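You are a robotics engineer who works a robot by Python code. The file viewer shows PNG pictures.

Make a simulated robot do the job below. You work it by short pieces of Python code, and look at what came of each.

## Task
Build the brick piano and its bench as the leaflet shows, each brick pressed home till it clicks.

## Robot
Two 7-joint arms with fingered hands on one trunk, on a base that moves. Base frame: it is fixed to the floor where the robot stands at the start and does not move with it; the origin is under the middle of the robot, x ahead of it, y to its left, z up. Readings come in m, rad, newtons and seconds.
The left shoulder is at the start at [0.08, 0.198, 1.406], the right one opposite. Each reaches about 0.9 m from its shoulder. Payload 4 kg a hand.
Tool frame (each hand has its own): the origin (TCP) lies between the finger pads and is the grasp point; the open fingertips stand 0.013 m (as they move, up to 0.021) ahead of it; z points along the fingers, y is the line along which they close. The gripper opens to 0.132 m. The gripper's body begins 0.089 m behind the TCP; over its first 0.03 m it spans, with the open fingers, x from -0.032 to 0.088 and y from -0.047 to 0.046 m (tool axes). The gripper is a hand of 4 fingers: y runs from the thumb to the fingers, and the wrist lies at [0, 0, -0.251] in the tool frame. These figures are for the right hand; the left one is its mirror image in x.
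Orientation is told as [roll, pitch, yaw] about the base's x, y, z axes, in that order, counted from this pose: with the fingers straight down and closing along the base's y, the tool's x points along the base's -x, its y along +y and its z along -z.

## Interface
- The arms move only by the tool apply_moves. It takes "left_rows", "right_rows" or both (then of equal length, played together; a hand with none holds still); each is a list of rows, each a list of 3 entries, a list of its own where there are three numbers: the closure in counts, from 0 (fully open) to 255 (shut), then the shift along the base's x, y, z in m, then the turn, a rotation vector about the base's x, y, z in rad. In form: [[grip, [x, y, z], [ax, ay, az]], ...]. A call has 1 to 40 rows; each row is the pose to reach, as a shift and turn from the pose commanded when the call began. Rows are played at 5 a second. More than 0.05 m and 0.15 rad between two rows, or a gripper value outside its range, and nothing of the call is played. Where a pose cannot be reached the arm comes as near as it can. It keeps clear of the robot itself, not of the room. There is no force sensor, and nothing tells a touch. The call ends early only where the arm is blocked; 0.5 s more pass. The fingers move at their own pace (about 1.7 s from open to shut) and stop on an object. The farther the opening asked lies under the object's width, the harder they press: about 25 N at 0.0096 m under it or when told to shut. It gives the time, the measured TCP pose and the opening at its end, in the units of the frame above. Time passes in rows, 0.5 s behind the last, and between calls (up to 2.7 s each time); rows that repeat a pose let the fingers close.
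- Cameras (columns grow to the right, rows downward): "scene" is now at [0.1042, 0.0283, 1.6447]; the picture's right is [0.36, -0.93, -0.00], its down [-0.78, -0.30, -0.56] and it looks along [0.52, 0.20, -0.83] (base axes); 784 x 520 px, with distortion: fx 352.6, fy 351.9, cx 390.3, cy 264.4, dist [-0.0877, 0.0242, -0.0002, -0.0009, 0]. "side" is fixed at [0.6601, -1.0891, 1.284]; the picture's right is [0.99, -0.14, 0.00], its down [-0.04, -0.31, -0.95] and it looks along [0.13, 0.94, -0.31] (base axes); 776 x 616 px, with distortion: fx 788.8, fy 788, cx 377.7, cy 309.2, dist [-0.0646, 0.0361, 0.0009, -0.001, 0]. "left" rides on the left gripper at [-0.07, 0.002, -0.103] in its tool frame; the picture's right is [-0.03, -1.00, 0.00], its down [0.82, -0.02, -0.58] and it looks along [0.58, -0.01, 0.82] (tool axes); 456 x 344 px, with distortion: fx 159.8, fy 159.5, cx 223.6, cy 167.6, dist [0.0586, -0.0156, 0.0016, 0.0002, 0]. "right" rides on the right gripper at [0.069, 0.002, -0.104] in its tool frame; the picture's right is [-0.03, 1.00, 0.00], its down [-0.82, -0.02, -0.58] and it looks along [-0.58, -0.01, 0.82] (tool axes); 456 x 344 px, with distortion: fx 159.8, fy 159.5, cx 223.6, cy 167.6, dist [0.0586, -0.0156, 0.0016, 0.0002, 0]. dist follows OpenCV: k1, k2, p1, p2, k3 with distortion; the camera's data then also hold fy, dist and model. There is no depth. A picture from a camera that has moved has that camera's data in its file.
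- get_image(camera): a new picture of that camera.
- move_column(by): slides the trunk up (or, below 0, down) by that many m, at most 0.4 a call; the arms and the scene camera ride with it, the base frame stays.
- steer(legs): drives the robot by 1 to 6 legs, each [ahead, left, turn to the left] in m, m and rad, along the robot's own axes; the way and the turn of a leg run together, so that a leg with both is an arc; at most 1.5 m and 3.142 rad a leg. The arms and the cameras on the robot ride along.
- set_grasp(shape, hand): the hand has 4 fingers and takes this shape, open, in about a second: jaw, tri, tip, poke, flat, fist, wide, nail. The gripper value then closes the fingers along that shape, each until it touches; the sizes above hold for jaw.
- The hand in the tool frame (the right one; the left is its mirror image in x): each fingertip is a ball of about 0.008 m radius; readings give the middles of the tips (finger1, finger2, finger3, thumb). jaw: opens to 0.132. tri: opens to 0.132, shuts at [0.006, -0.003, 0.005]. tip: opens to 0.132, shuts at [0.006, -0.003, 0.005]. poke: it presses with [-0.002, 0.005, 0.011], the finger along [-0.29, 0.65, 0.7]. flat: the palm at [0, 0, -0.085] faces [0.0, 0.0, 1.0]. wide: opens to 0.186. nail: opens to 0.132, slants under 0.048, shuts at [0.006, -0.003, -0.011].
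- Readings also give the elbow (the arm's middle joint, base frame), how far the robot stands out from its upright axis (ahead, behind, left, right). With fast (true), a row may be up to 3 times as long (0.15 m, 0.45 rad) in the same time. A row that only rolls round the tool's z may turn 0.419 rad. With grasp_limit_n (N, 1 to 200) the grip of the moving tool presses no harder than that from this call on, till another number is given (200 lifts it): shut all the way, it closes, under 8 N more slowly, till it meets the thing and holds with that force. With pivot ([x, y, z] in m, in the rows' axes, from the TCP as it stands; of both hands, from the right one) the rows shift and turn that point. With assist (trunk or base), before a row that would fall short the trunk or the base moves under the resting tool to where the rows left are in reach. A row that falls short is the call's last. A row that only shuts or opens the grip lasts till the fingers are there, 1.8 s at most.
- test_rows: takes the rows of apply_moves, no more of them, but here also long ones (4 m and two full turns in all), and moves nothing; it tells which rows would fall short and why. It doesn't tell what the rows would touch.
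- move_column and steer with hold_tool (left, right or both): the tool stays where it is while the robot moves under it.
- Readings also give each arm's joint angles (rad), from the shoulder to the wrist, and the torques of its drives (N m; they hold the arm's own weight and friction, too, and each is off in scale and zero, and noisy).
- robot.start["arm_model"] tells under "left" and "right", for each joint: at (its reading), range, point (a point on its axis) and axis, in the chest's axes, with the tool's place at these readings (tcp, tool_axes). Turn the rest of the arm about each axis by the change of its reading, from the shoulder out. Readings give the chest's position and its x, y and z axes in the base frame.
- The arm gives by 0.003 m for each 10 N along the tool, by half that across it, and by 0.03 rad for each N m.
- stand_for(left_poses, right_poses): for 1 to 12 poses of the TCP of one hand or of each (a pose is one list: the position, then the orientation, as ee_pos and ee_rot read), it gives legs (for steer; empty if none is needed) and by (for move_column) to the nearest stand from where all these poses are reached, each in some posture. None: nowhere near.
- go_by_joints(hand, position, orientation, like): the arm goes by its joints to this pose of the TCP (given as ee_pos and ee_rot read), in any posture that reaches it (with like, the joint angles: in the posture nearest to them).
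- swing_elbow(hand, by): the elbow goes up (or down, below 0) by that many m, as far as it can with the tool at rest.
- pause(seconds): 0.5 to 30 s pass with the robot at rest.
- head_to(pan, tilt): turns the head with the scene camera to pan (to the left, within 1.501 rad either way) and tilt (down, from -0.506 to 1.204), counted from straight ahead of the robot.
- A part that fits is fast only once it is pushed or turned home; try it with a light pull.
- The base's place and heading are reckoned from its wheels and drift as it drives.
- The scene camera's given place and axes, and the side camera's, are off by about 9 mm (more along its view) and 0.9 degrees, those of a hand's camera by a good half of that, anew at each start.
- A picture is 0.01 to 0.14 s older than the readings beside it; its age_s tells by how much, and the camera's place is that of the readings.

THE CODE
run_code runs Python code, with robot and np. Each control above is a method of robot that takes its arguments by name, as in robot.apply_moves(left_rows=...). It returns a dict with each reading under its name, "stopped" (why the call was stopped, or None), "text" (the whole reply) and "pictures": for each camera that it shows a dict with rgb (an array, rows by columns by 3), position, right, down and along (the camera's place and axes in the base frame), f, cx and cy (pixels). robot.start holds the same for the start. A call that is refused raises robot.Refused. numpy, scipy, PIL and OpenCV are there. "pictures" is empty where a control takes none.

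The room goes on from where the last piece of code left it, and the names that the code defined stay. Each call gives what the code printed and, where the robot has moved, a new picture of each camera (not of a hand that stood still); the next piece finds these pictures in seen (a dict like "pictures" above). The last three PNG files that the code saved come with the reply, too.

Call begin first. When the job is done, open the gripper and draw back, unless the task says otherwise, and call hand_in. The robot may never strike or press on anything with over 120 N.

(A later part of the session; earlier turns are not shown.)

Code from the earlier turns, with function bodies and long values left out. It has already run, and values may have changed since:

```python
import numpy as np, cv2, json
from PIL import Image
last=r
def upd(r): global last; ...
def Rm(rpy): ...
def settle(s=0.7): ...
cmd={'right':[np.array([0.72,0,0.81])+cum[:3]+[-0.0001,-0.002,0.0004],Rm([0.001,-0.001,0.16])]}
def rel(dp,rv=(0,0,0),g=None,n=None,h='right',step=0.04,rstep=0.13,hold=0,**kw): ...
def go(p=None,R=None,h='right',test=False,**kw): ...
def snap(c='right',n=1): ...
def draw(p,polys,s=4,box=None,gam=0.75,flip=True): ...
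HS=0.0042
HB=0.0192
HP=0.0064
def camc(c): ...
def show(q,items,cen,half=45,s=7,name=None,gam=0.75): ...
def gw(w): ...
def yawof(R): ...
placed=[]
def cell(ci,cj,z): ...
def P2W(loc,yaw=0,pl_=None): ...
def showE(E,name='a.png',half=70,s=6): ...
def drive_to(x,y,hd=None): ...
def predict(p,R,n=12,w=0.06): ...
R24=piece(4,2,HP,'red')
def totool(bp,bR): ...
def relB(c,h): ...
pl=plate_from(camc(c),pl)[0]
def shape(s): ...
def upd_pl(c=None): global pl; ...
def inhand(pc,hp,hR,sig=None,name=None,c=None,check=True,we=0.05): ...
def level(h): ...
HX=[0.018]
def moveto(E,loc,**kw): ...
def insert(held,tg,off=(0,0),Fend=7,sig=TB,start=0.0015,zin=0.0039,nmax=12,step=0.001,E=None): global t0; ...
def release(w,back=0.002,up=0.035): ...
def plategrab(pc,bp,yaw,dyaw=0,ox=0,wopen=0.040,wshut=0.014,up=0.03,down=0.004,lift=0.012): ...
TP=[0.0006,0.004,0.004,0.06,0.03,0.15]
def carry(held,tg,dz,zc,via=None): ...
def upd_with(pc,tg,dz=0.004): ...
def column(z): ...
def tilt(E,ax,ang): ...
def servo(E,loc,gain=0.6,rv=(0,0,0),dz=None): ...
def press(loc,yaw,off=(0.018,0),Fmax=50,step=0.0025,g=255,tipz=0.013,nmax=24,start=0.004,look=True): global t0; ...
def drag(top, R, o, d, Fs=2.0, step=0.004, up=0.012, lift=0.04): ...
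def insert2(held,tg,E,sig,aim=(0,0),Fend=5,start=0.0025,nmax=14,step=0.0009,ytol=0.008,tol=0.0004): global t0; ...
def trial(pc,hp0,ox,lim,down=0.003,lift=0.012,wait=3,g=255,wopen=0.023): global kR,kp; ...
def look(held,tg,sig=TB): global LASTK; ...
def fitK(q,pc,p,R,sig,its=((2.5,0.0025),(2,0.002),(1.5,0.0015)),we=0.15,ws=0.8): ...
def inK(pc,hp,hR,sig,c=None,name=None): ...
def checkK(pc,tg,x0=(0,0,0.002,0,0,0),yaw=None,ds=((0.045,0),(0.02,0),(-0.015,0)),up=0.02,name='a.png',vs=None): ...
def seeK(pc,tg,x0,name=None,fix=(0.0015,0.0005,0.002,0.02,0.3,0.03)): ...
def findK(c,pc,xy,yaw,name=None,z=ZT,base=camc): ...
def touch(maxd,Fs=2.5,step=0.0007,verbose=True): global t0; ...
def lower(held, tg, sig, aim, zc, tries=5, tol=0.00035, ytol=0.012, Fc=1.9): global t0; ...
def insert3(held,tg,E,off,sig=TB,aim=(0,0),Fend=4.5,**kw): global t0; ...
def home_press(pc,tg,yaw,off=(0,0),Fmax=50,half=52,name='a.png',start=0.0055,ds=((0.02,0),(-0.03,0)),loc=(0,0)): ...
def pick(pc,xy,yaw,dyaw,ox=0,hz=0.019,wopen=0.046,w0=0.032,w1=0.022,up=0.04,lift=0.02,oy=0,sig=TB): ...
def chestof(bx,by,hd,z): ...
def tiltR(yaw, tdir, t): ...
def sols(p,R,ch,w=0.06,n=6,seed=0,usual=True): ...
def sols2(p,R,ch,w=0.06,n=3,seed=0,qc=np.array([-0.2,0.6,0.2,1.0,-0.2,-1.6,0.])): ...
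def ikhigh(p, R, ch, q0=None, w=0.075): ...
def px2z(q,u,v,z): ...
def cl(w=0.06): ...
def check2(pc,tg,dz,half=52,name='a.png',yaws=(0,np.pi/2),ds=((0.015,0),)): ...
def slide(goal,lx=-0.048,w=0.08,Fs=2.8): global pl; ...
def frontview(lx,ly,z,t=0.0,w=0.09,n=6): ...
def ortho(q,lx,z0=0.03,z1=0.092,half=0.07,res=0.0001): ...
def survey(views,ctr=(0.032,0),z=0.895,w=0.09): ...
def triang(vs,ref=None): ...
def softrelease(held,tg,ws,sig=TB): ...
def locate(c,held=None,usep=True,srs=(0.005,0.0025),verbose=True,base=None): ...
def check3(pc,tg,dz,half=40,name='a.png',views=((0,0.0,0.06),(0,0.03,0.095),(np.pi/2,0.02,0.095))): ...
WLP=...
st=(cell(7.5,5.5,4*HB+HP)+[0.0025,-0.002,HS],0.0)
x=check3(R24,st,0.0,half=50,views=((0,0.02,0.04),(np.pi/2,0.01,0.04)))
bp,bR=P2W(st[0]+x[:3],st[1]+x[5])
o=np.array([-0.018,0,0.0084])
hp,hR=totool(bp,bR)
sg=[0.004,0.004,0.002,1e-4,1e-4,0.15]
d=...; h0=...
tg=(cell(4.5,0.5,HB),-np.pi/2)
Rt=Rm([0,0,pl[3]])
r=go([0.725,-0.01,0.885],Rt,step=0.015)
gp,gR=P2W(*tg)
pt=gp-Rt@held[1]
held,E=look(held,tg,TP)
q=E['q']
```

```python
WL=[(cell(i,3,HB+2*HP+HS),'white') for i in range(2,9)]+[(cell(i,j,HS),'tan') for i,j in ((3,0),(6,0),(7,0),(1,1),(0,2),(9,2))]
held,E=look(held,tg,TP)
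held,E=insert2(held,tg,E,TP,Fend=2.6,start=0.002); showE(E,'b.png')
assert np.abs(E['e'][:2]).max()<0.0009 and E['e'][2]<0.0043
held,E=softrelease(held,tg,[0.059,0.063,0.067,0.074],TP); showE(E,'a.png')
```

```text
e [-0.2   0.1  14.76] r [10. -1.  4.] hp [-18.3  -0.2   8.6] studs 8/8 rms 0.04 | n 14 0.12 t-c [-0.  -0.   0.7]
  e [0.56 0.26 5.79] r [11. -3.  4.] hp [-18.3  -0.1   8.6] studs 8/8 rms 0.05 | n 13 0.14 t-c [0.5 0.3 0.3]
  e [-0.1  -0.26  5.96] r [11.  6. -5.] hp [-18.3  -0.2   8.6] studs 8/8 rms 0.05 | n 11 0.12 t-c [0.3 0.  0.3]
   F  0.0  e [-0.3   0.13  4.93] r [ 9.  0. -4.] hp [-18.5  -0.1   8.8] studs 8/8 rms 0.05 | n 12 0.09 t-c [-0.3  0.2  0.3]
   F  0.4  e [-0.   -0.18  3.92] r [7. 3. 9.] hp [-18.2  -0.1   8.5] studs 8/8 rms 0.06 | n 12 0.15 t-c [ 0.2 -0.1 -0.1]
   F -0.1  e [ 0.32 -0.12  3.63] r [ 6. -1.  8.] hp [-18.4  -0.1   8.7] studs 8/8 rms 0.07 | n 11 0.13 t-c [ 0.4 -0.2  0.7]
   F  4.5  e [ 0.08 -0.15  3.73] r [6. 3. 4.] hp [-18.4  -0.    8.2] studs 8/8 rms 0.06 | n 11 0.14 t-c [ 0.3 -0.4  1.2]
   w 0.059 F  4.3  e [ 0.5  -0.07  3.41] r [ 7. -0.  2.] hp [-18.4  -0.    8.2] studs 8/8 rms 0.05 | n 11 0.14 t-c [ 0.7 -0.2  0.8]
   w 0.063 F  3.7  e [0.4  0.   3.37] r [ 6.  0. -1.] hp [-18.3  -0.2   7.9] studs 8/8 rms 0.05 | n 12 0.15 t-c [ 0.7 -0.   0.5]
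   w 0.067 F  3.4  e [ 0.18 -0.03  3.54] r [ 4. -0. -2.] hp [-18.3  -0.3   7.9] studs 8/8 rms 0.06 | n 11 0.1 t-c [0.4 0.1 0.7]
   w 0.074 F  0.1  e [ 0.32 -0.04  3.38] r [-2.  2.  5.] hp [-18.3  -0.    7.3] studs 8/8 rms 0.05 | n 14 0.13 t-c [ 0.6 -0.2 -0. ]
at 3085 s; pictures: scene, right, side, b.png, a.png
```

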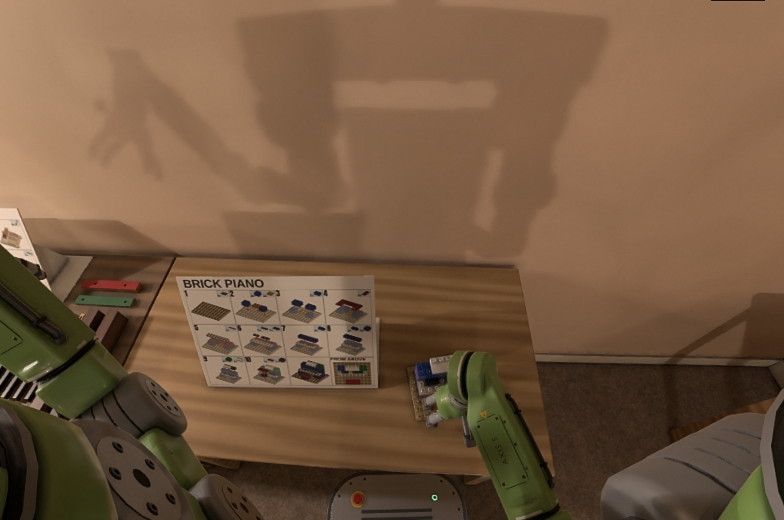

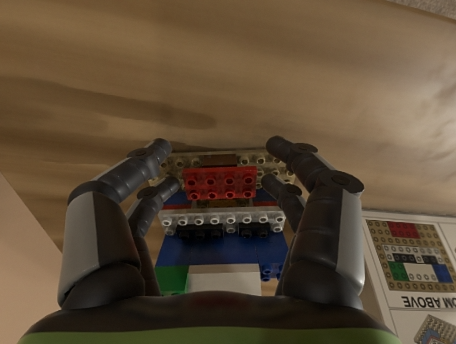

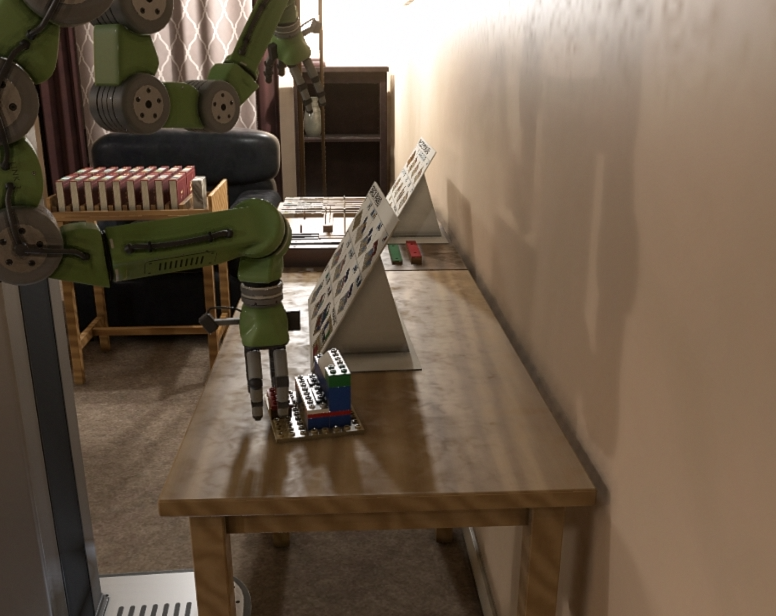

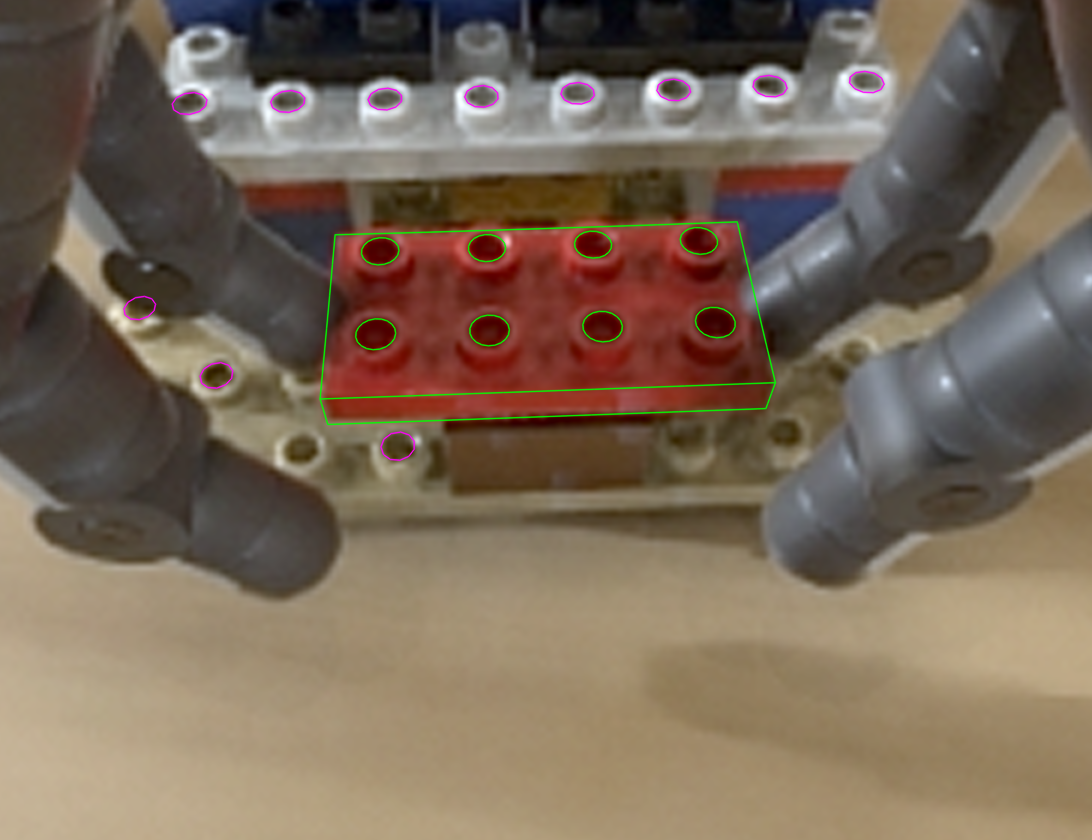

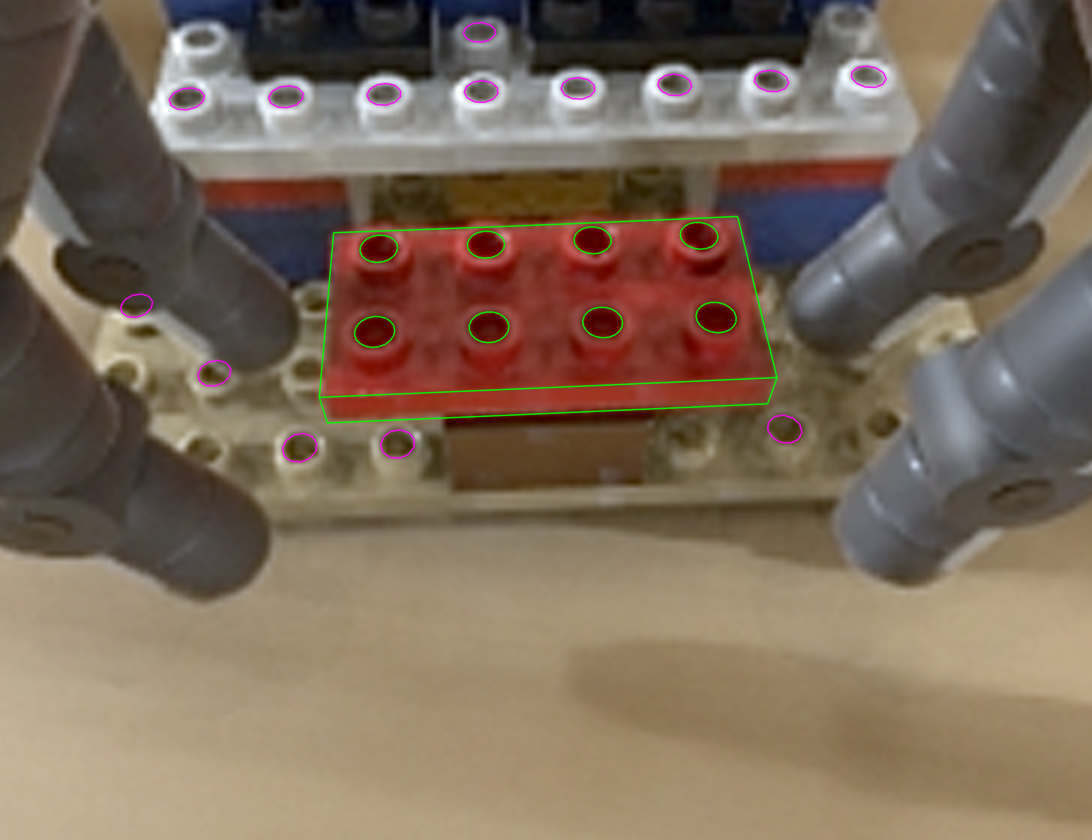

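```python
rel([0,0,0.045],step=0.009); WL=[]; NMIN=10; settle(0.5)
x=check3(R24,tg,0.0035,half=48,name='b.png',views=((0,0.0,0.055),(0,0.03,0.09),(np.pi/2,0.02,0.09)))
assert np.abs(x[:2]).max()<0.0007 and x[2]<0.0043 and np.abs(x[3:]).max()<0.03
upd_with(R24,tg,0.0035); placed.append((R24,)+tg)
go(np.r_[P2W(np.array([-0.066,0,0]))[0][:2],0.88],[0,0,pl[3]]); WL=WLP; PMIN=7
press(tg[0]+[-0.001,0,HP+HS],0,off=(-0.018,0),Fmax=36,start=0.0055); rel([0,0,0.045],step=0.012); WL=[]
rel([0,0,0.008],g=gw(0.076),hold=1); settle(0.5)
x=check3(R24,tg,0.001,half=48,views=((0,0.0,0.055),(0,0.03,0.09),(np.pi/2,0.02,0.09)))
```

```text
INSPECT mm [0.16 0.08 3.59] top [0.04 0.02] mrad [  5.  -11.    1.9] [(106, 8), (111, 8), (107, 8)] 0.049 loc [(18, 0.21), (29, 0.17), (42, 0.16)]
  plate shift [-0.5  0.5  0. ] -5.0 42 0.16
 press offset [ 0.1  1.2 10.1] 11 0.1
 (2N 3.2|0.7,-0.3) (5N 2.0|1.1,-0.3) (10N 1.4|1.0,0.5) (14N 0.0|1.7,0.7) (18N -1.3|1.8,0.8) (22N -2.2|1.4,0.8) (27N -2.4|1.4,0.7) (33N -2.9|1.4,1.0) (39N -3.2|1.5,1.1)
INSPECT mm [ 0.22 -0.02 -0.1 ] top [ 0.19 -0.02] mrad [-0.2 -2.3  0.3] [(101, 8), (109, 8), (107, 8)] 0.036 loc [(17, 0.15), (31, 0.16), (42, 0.16)]
at 3126 s; pictures: scene, right, side, b.png, a.png
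```

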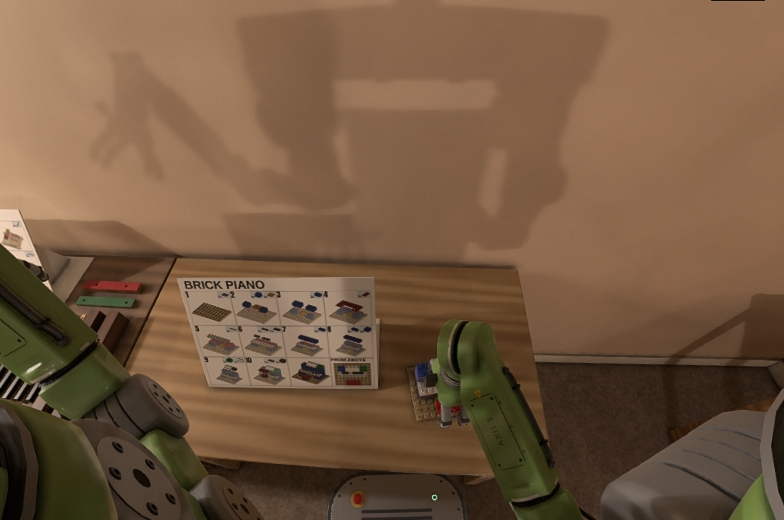

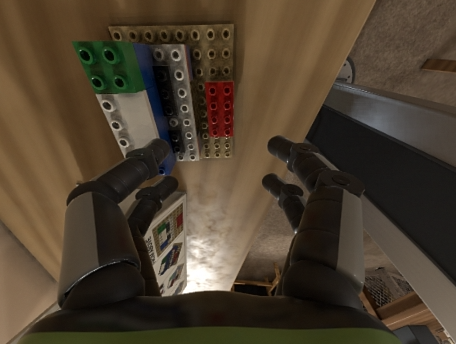

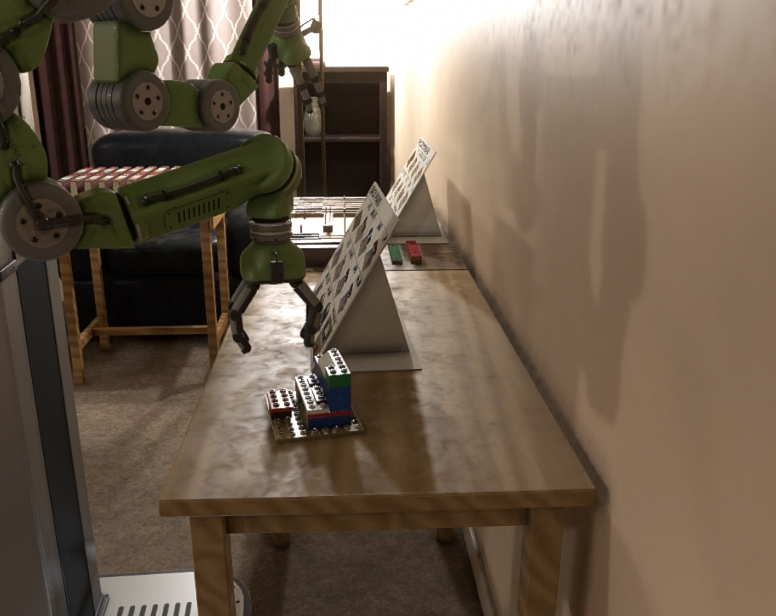

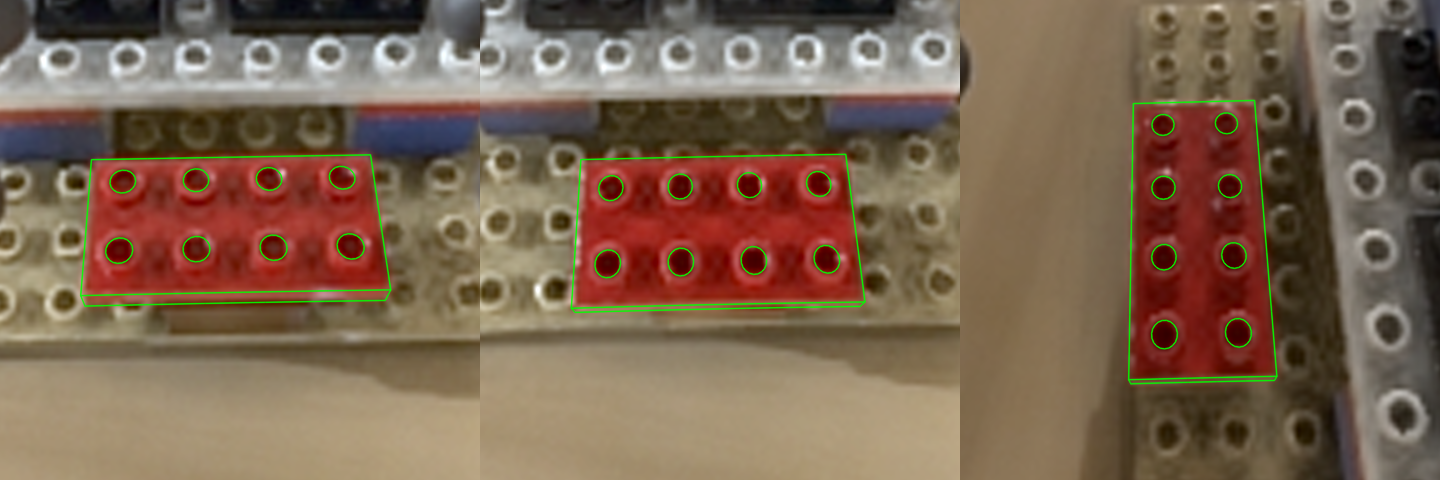

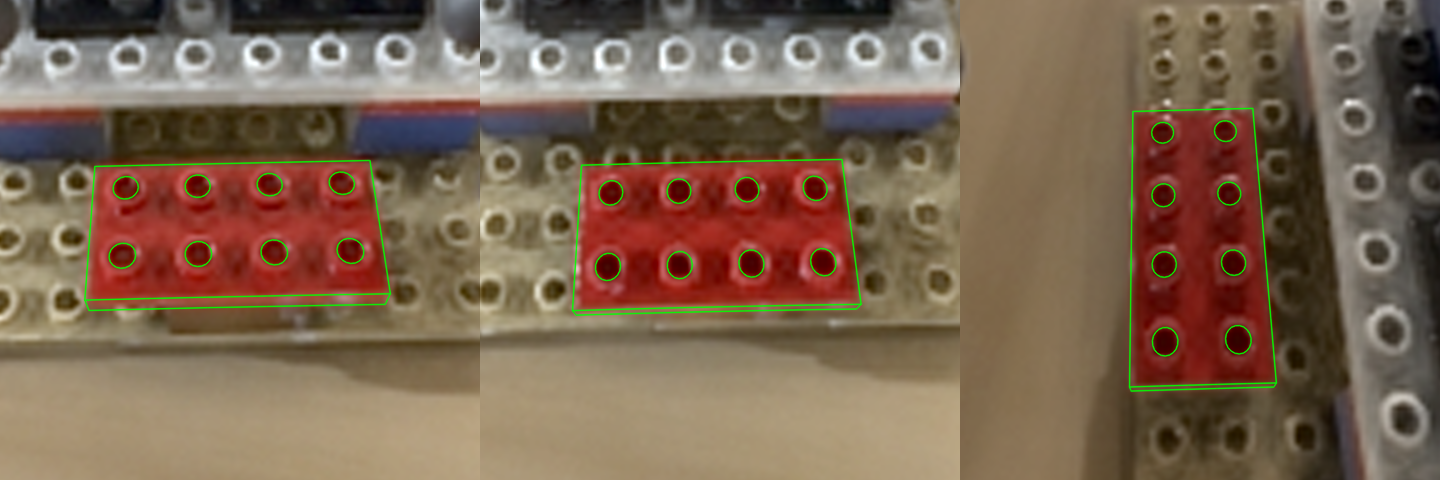

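```python
upd_pl()
VW2=[(0,0.03,0),(0,-0.02,0),(0,-0.05,0),(0.8,0.02,0),(np.pi/2,0.03,0),(np.pi/2,-0.02,0),(2.3,0.02,0),(2.9,0.03,0),(2.9,-0.01,0)]
vs=survey(VW2,ctr=(0.015,0)); T=triang(vs)
G={}
for k,(d,n) in T.items():
    key=('bench' if k[0]<-30 else 'keys' if k[2]<40 else 'blue top' if k[2]<70 else 'green' if k[1]<-32 else 'slope'); G.setdefault(key,[]).append(np.r_[k,d])
for k,v in G.items():
    v=np.array(v); print(k,len(v),'mean',np.round(v[:,3:].mean(0),2),'z:',np.round(v[np.lexsort((v[:,1],v[:,0]))][:,5],2))
```

```text
plate shift [-0.2 -0.4 -0.1] 2.5 50 0.15
[(52, 0.15), (48, 0.15), (48, 0.15), (48, 0.18), (51, 0.21), (52, 0.19), (48, 0.12), (45, 0.15), (36, 0.15)]
keys 11 mean [-0.26  0.23  0.26] z: [ 0.24  0.01  0.04  0.17  0.46  0.44  0.59  0.69  0.38 -0.68  0.47]
blue top 4 mean [-0.35  0.19  0.74] z: [0.82 0.76 0.5  0.87]
slope 4 mean [-0.26  0.37  1.06] z: [0.98 1.05 1.04 1.17]
green 4 mean [-0.36  0.56  0.87] z: [0.79 0.8  0.96 0.95]
bench 8 mean [-0.02  0.21  0.24] z: [0.17 0.39 0.47 0.19 0.08 0.2  0.02 0.37]
at 3147 s; pictures: scene, right, side
```

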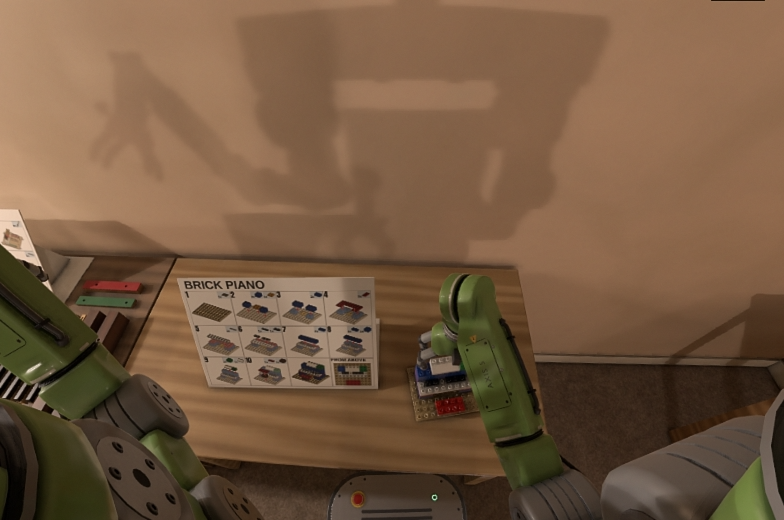

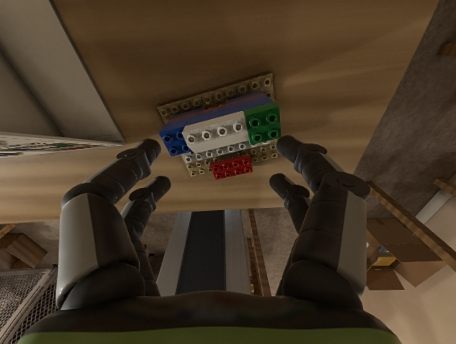

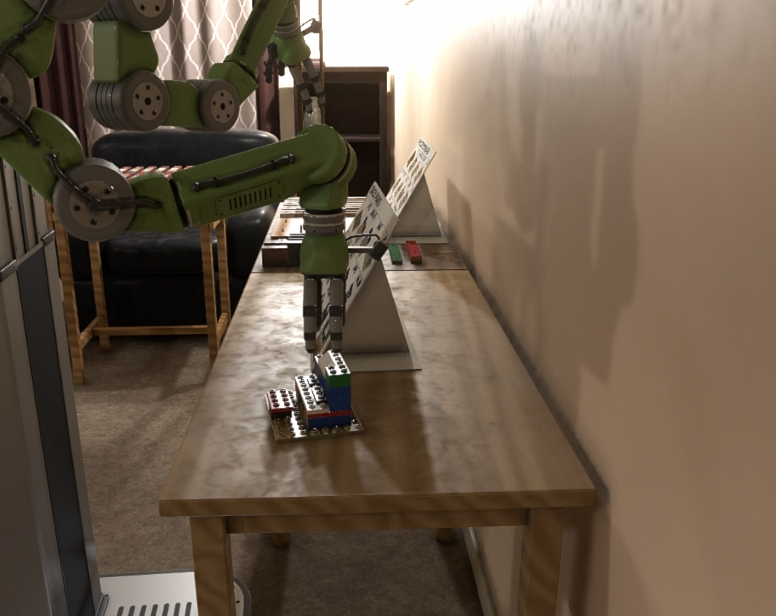

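```python
def lowview(lx,yaw,z,n=3,w=0.125):
    R=Rm([0,0,pl[3]+yaw]); p,_=P2W(np.array([lx,0,0])); p0=cmd['right'][0]
    go(np.r_[p0[:2],0.895],step=0.02); r=go(np.r_[p[:2],0.895],R,g=gw(w)); assert not r['stopped']
    out=predict(np.r_[p[:2],z],R,w=w); assert out[:,1].min()>0.015
    r=go(np.r_[p[:2],z],R,step=0.015); settle(0.8); c=snap(n=6); go(np.r_[p[:2],0.895],step=0.02); return c
cb=lowview(0.105,2.95,0.83)
Image.fromarray(show(camc(cb),[],P2W(np.array([0.048,0,0.04]))[0],75,7)).save('a.png')
go(R=[0,0,1.5]); cf=lowview(-0.075,0,0.835)
Image.fromarray(show(camc(cf),[],P2W(np.array([-0.01,0,0.04]))[0],85,6)).save('b.png')
```

```text
predict: ik err 0.0 leaflet 0.056 (end 0.062 ) wall 0.178 q [-0.24 -0.24  0.84  1.04  2.48  2.   -1.93]
  predict: ik err 0.0 leaflet 0.126 (end 0.126 ) wall 0.399 q [-0.32 -0.61  0.42  1.92  2.4   2.13  1.03]
at 3161 s; pictures: scene, right, side, a.png, b.png
```

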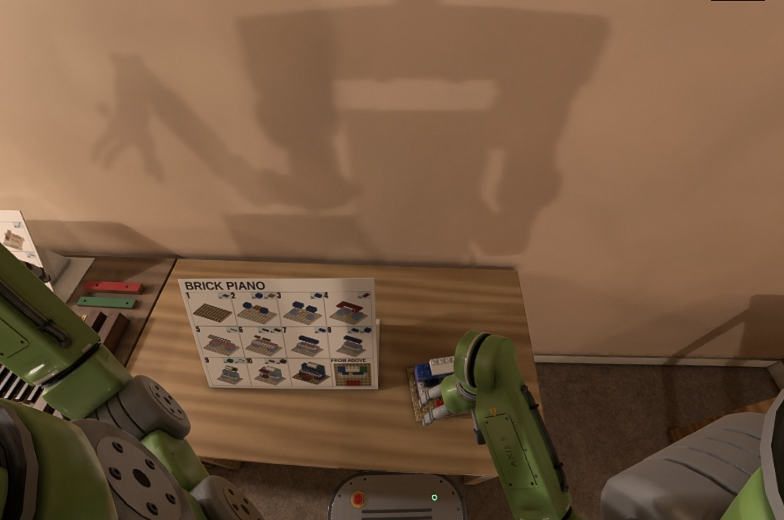

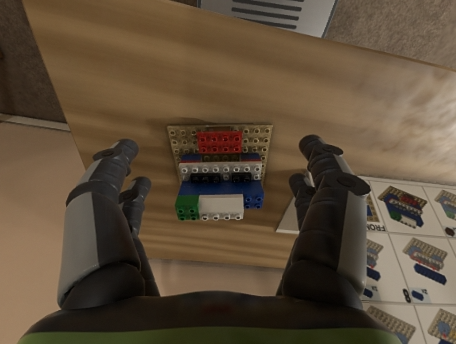

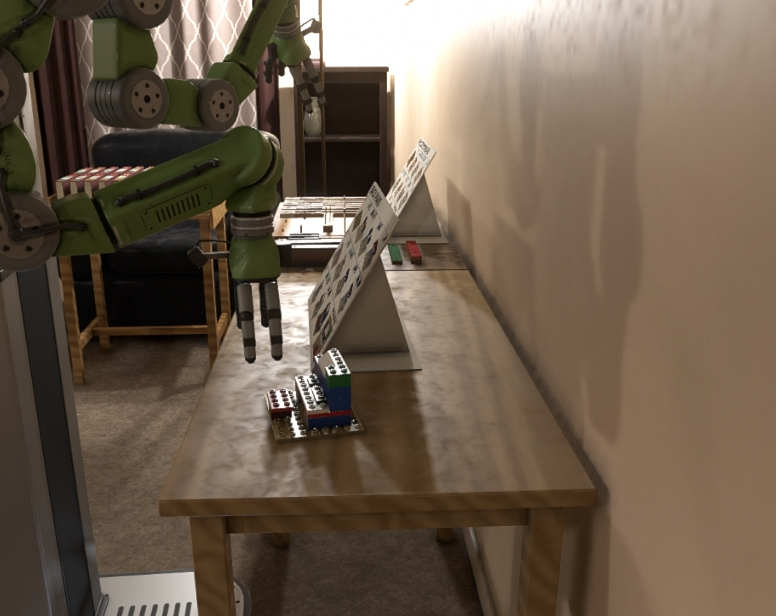

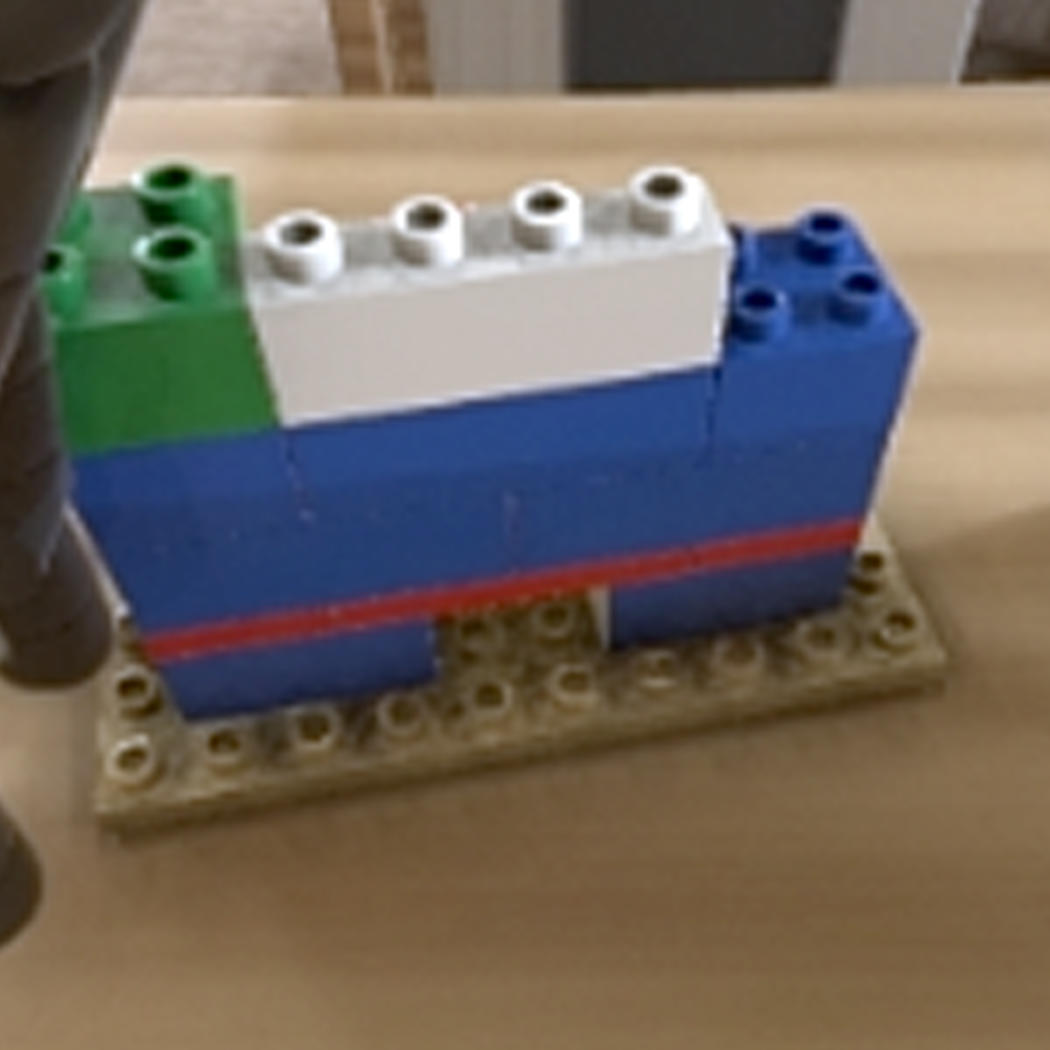

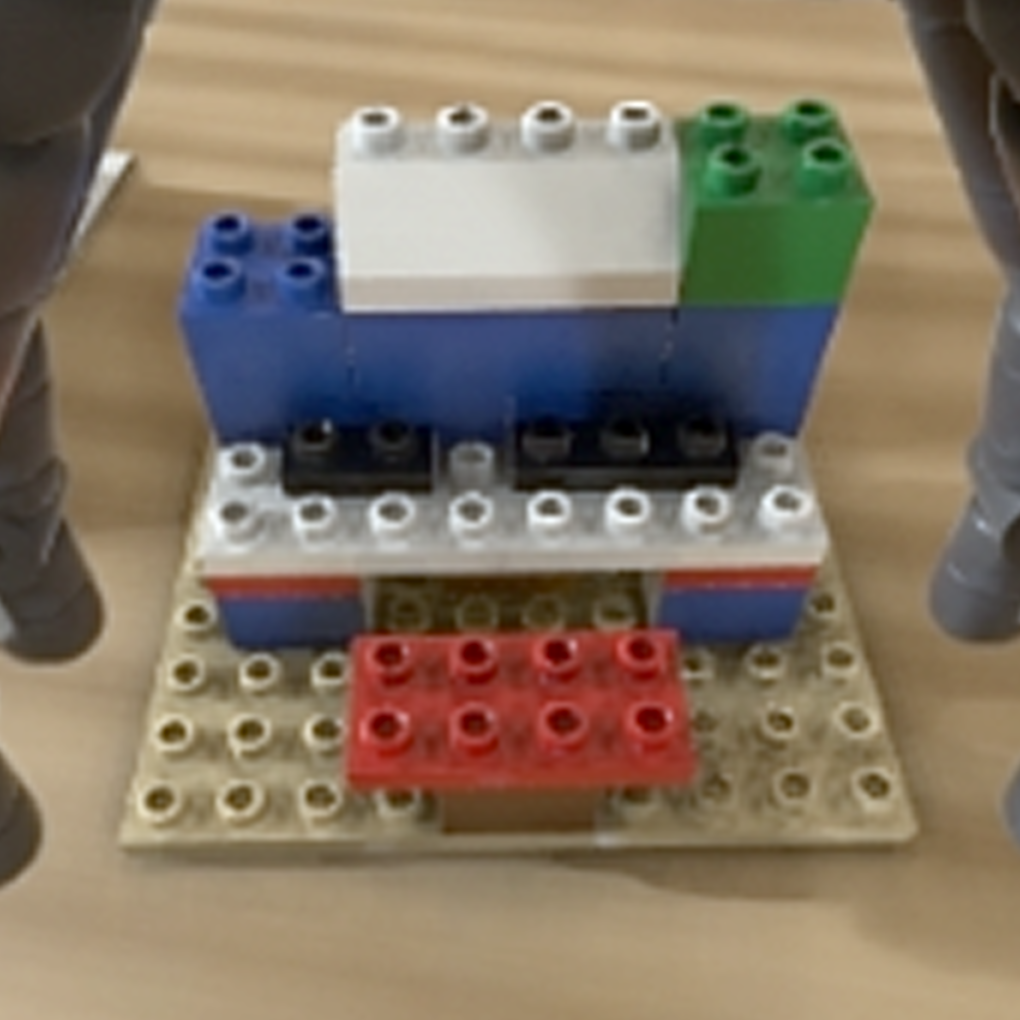

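```python
r=go([0.66,-0.01,0.93],g=0,step=0.02,hold=2); print(r['stopped'])
drive_to(0.12,0.125,0); upd(robot.head_to(pan=0.0,tilt=0.8)); settle(1.0)
s=robot.get_image(camera='side')['pictures']['side']; Image.fromarray(cv2.resize(s['rgb'][300:470,220:460],None,fx=5,fy=5,interpolation=cv2.INTER_CUBIC)).save('a.png')
print(last['right_ee_pos'],last['right_grip_width'],last['left_ee_pos'],last['left_grip_width'])
```

```text
None
base [0.1211, 0.1246, 0.003] R [0.4279, -0.0049, 0.9298] L [0.4767, 0.7403, 1.2125]
[0.4282, -0.0035, 0.93] 0.1319 [0.4778, 0.7391, 1.2139] 0.1317
at 3168 s; pictures: scene, right, left, side, a.png
```

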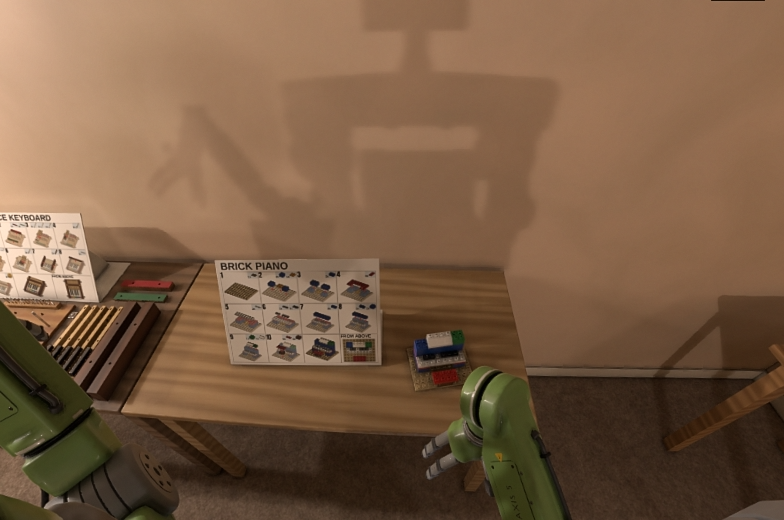

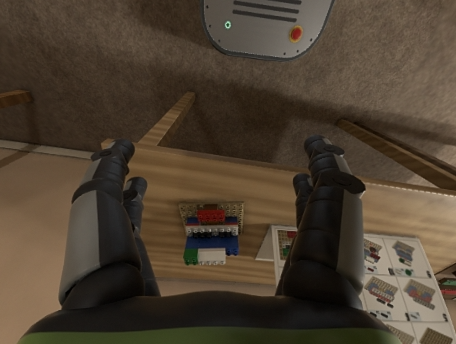

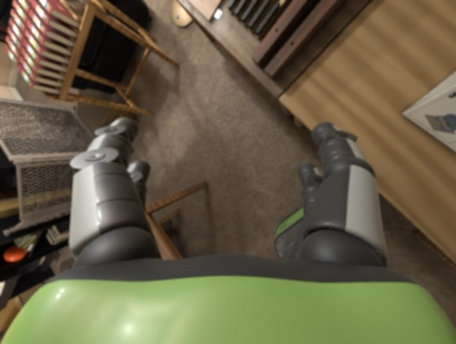

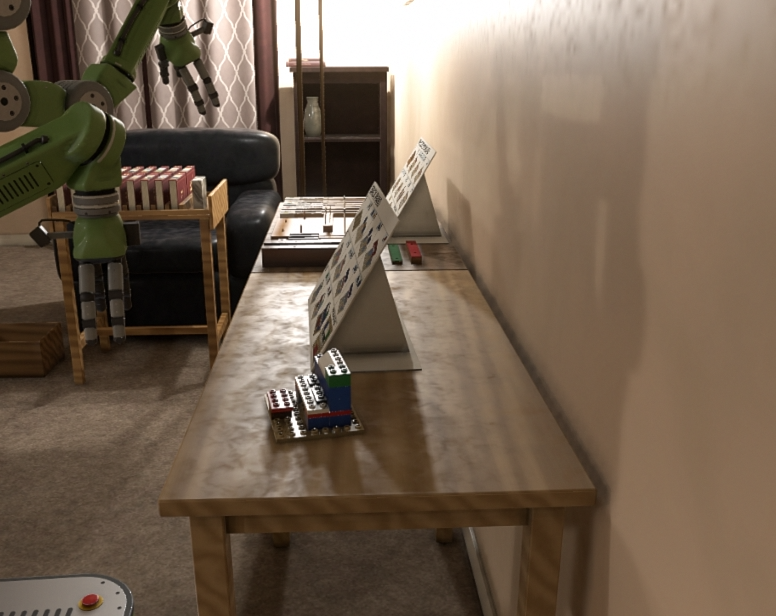

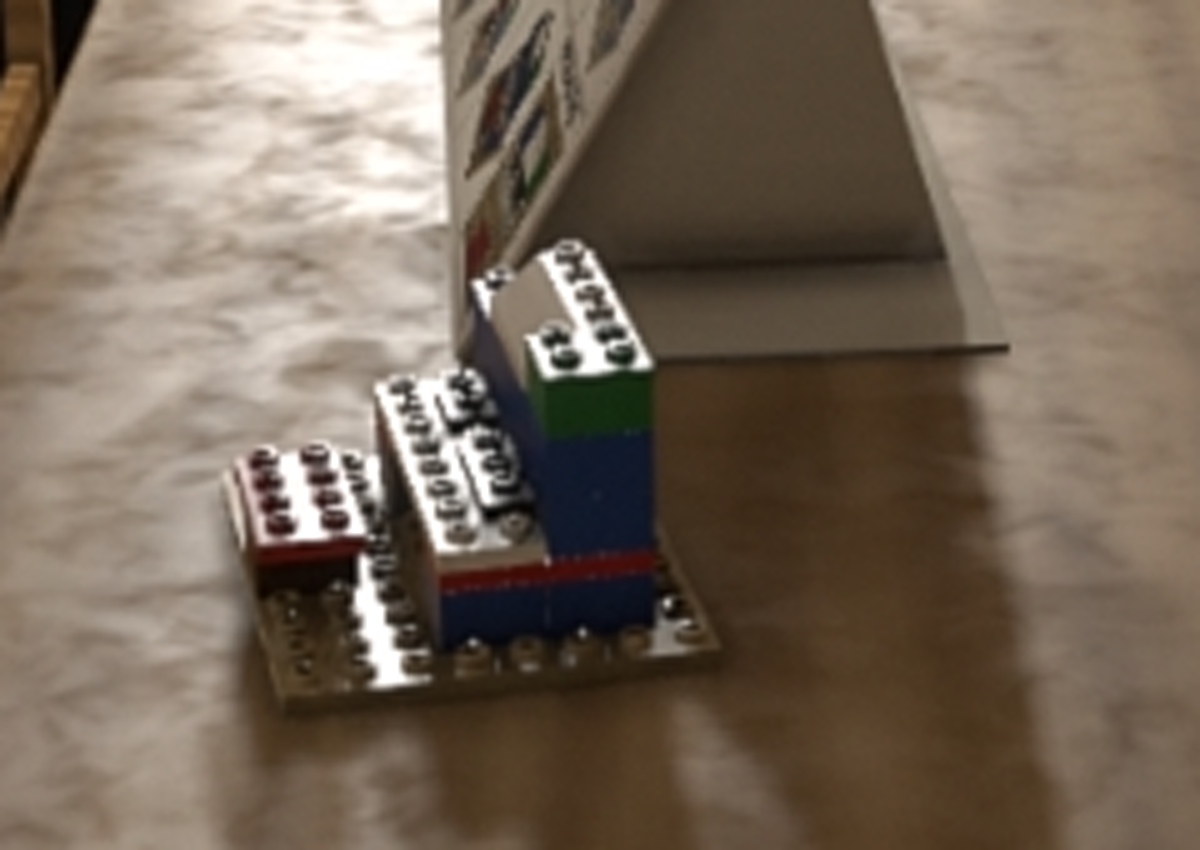

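```python
from PIL import Image
for c in ["scene","side"]:
    r = robot.get_image(camera=c)
    p = r["pictures"][c]
    Image.fromarray(np.asarray(p["rgb"]).astype(np.uint8)).save(f"final_{c}.png")
print(r["text"][:1500])
```

```text
taken
at 3168 s; pictures: final_scene.png, final_side.png
```

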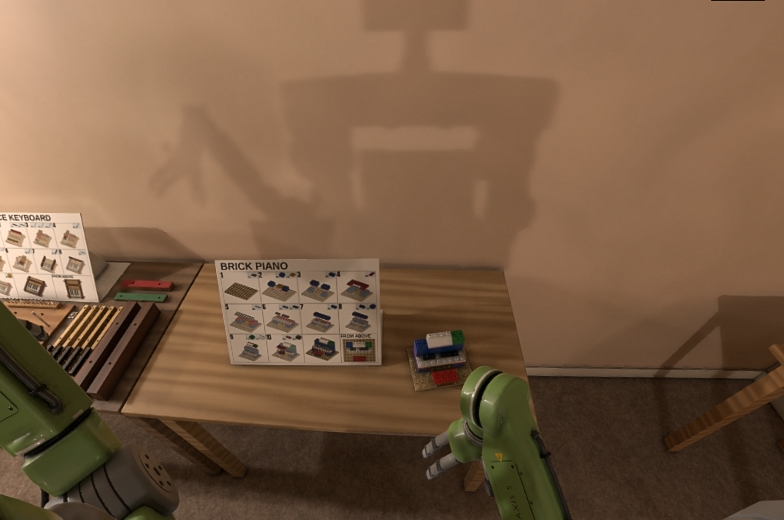

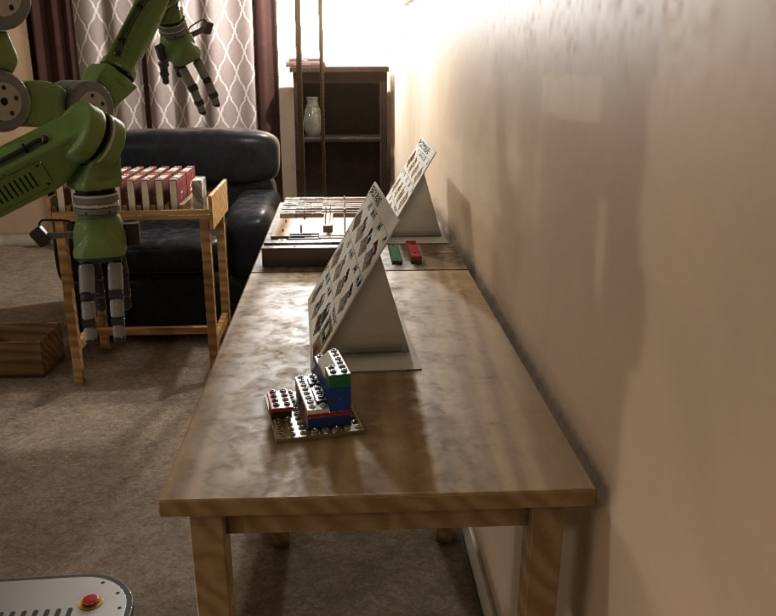

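Request:
hand_in()

```text
Handed in.
```

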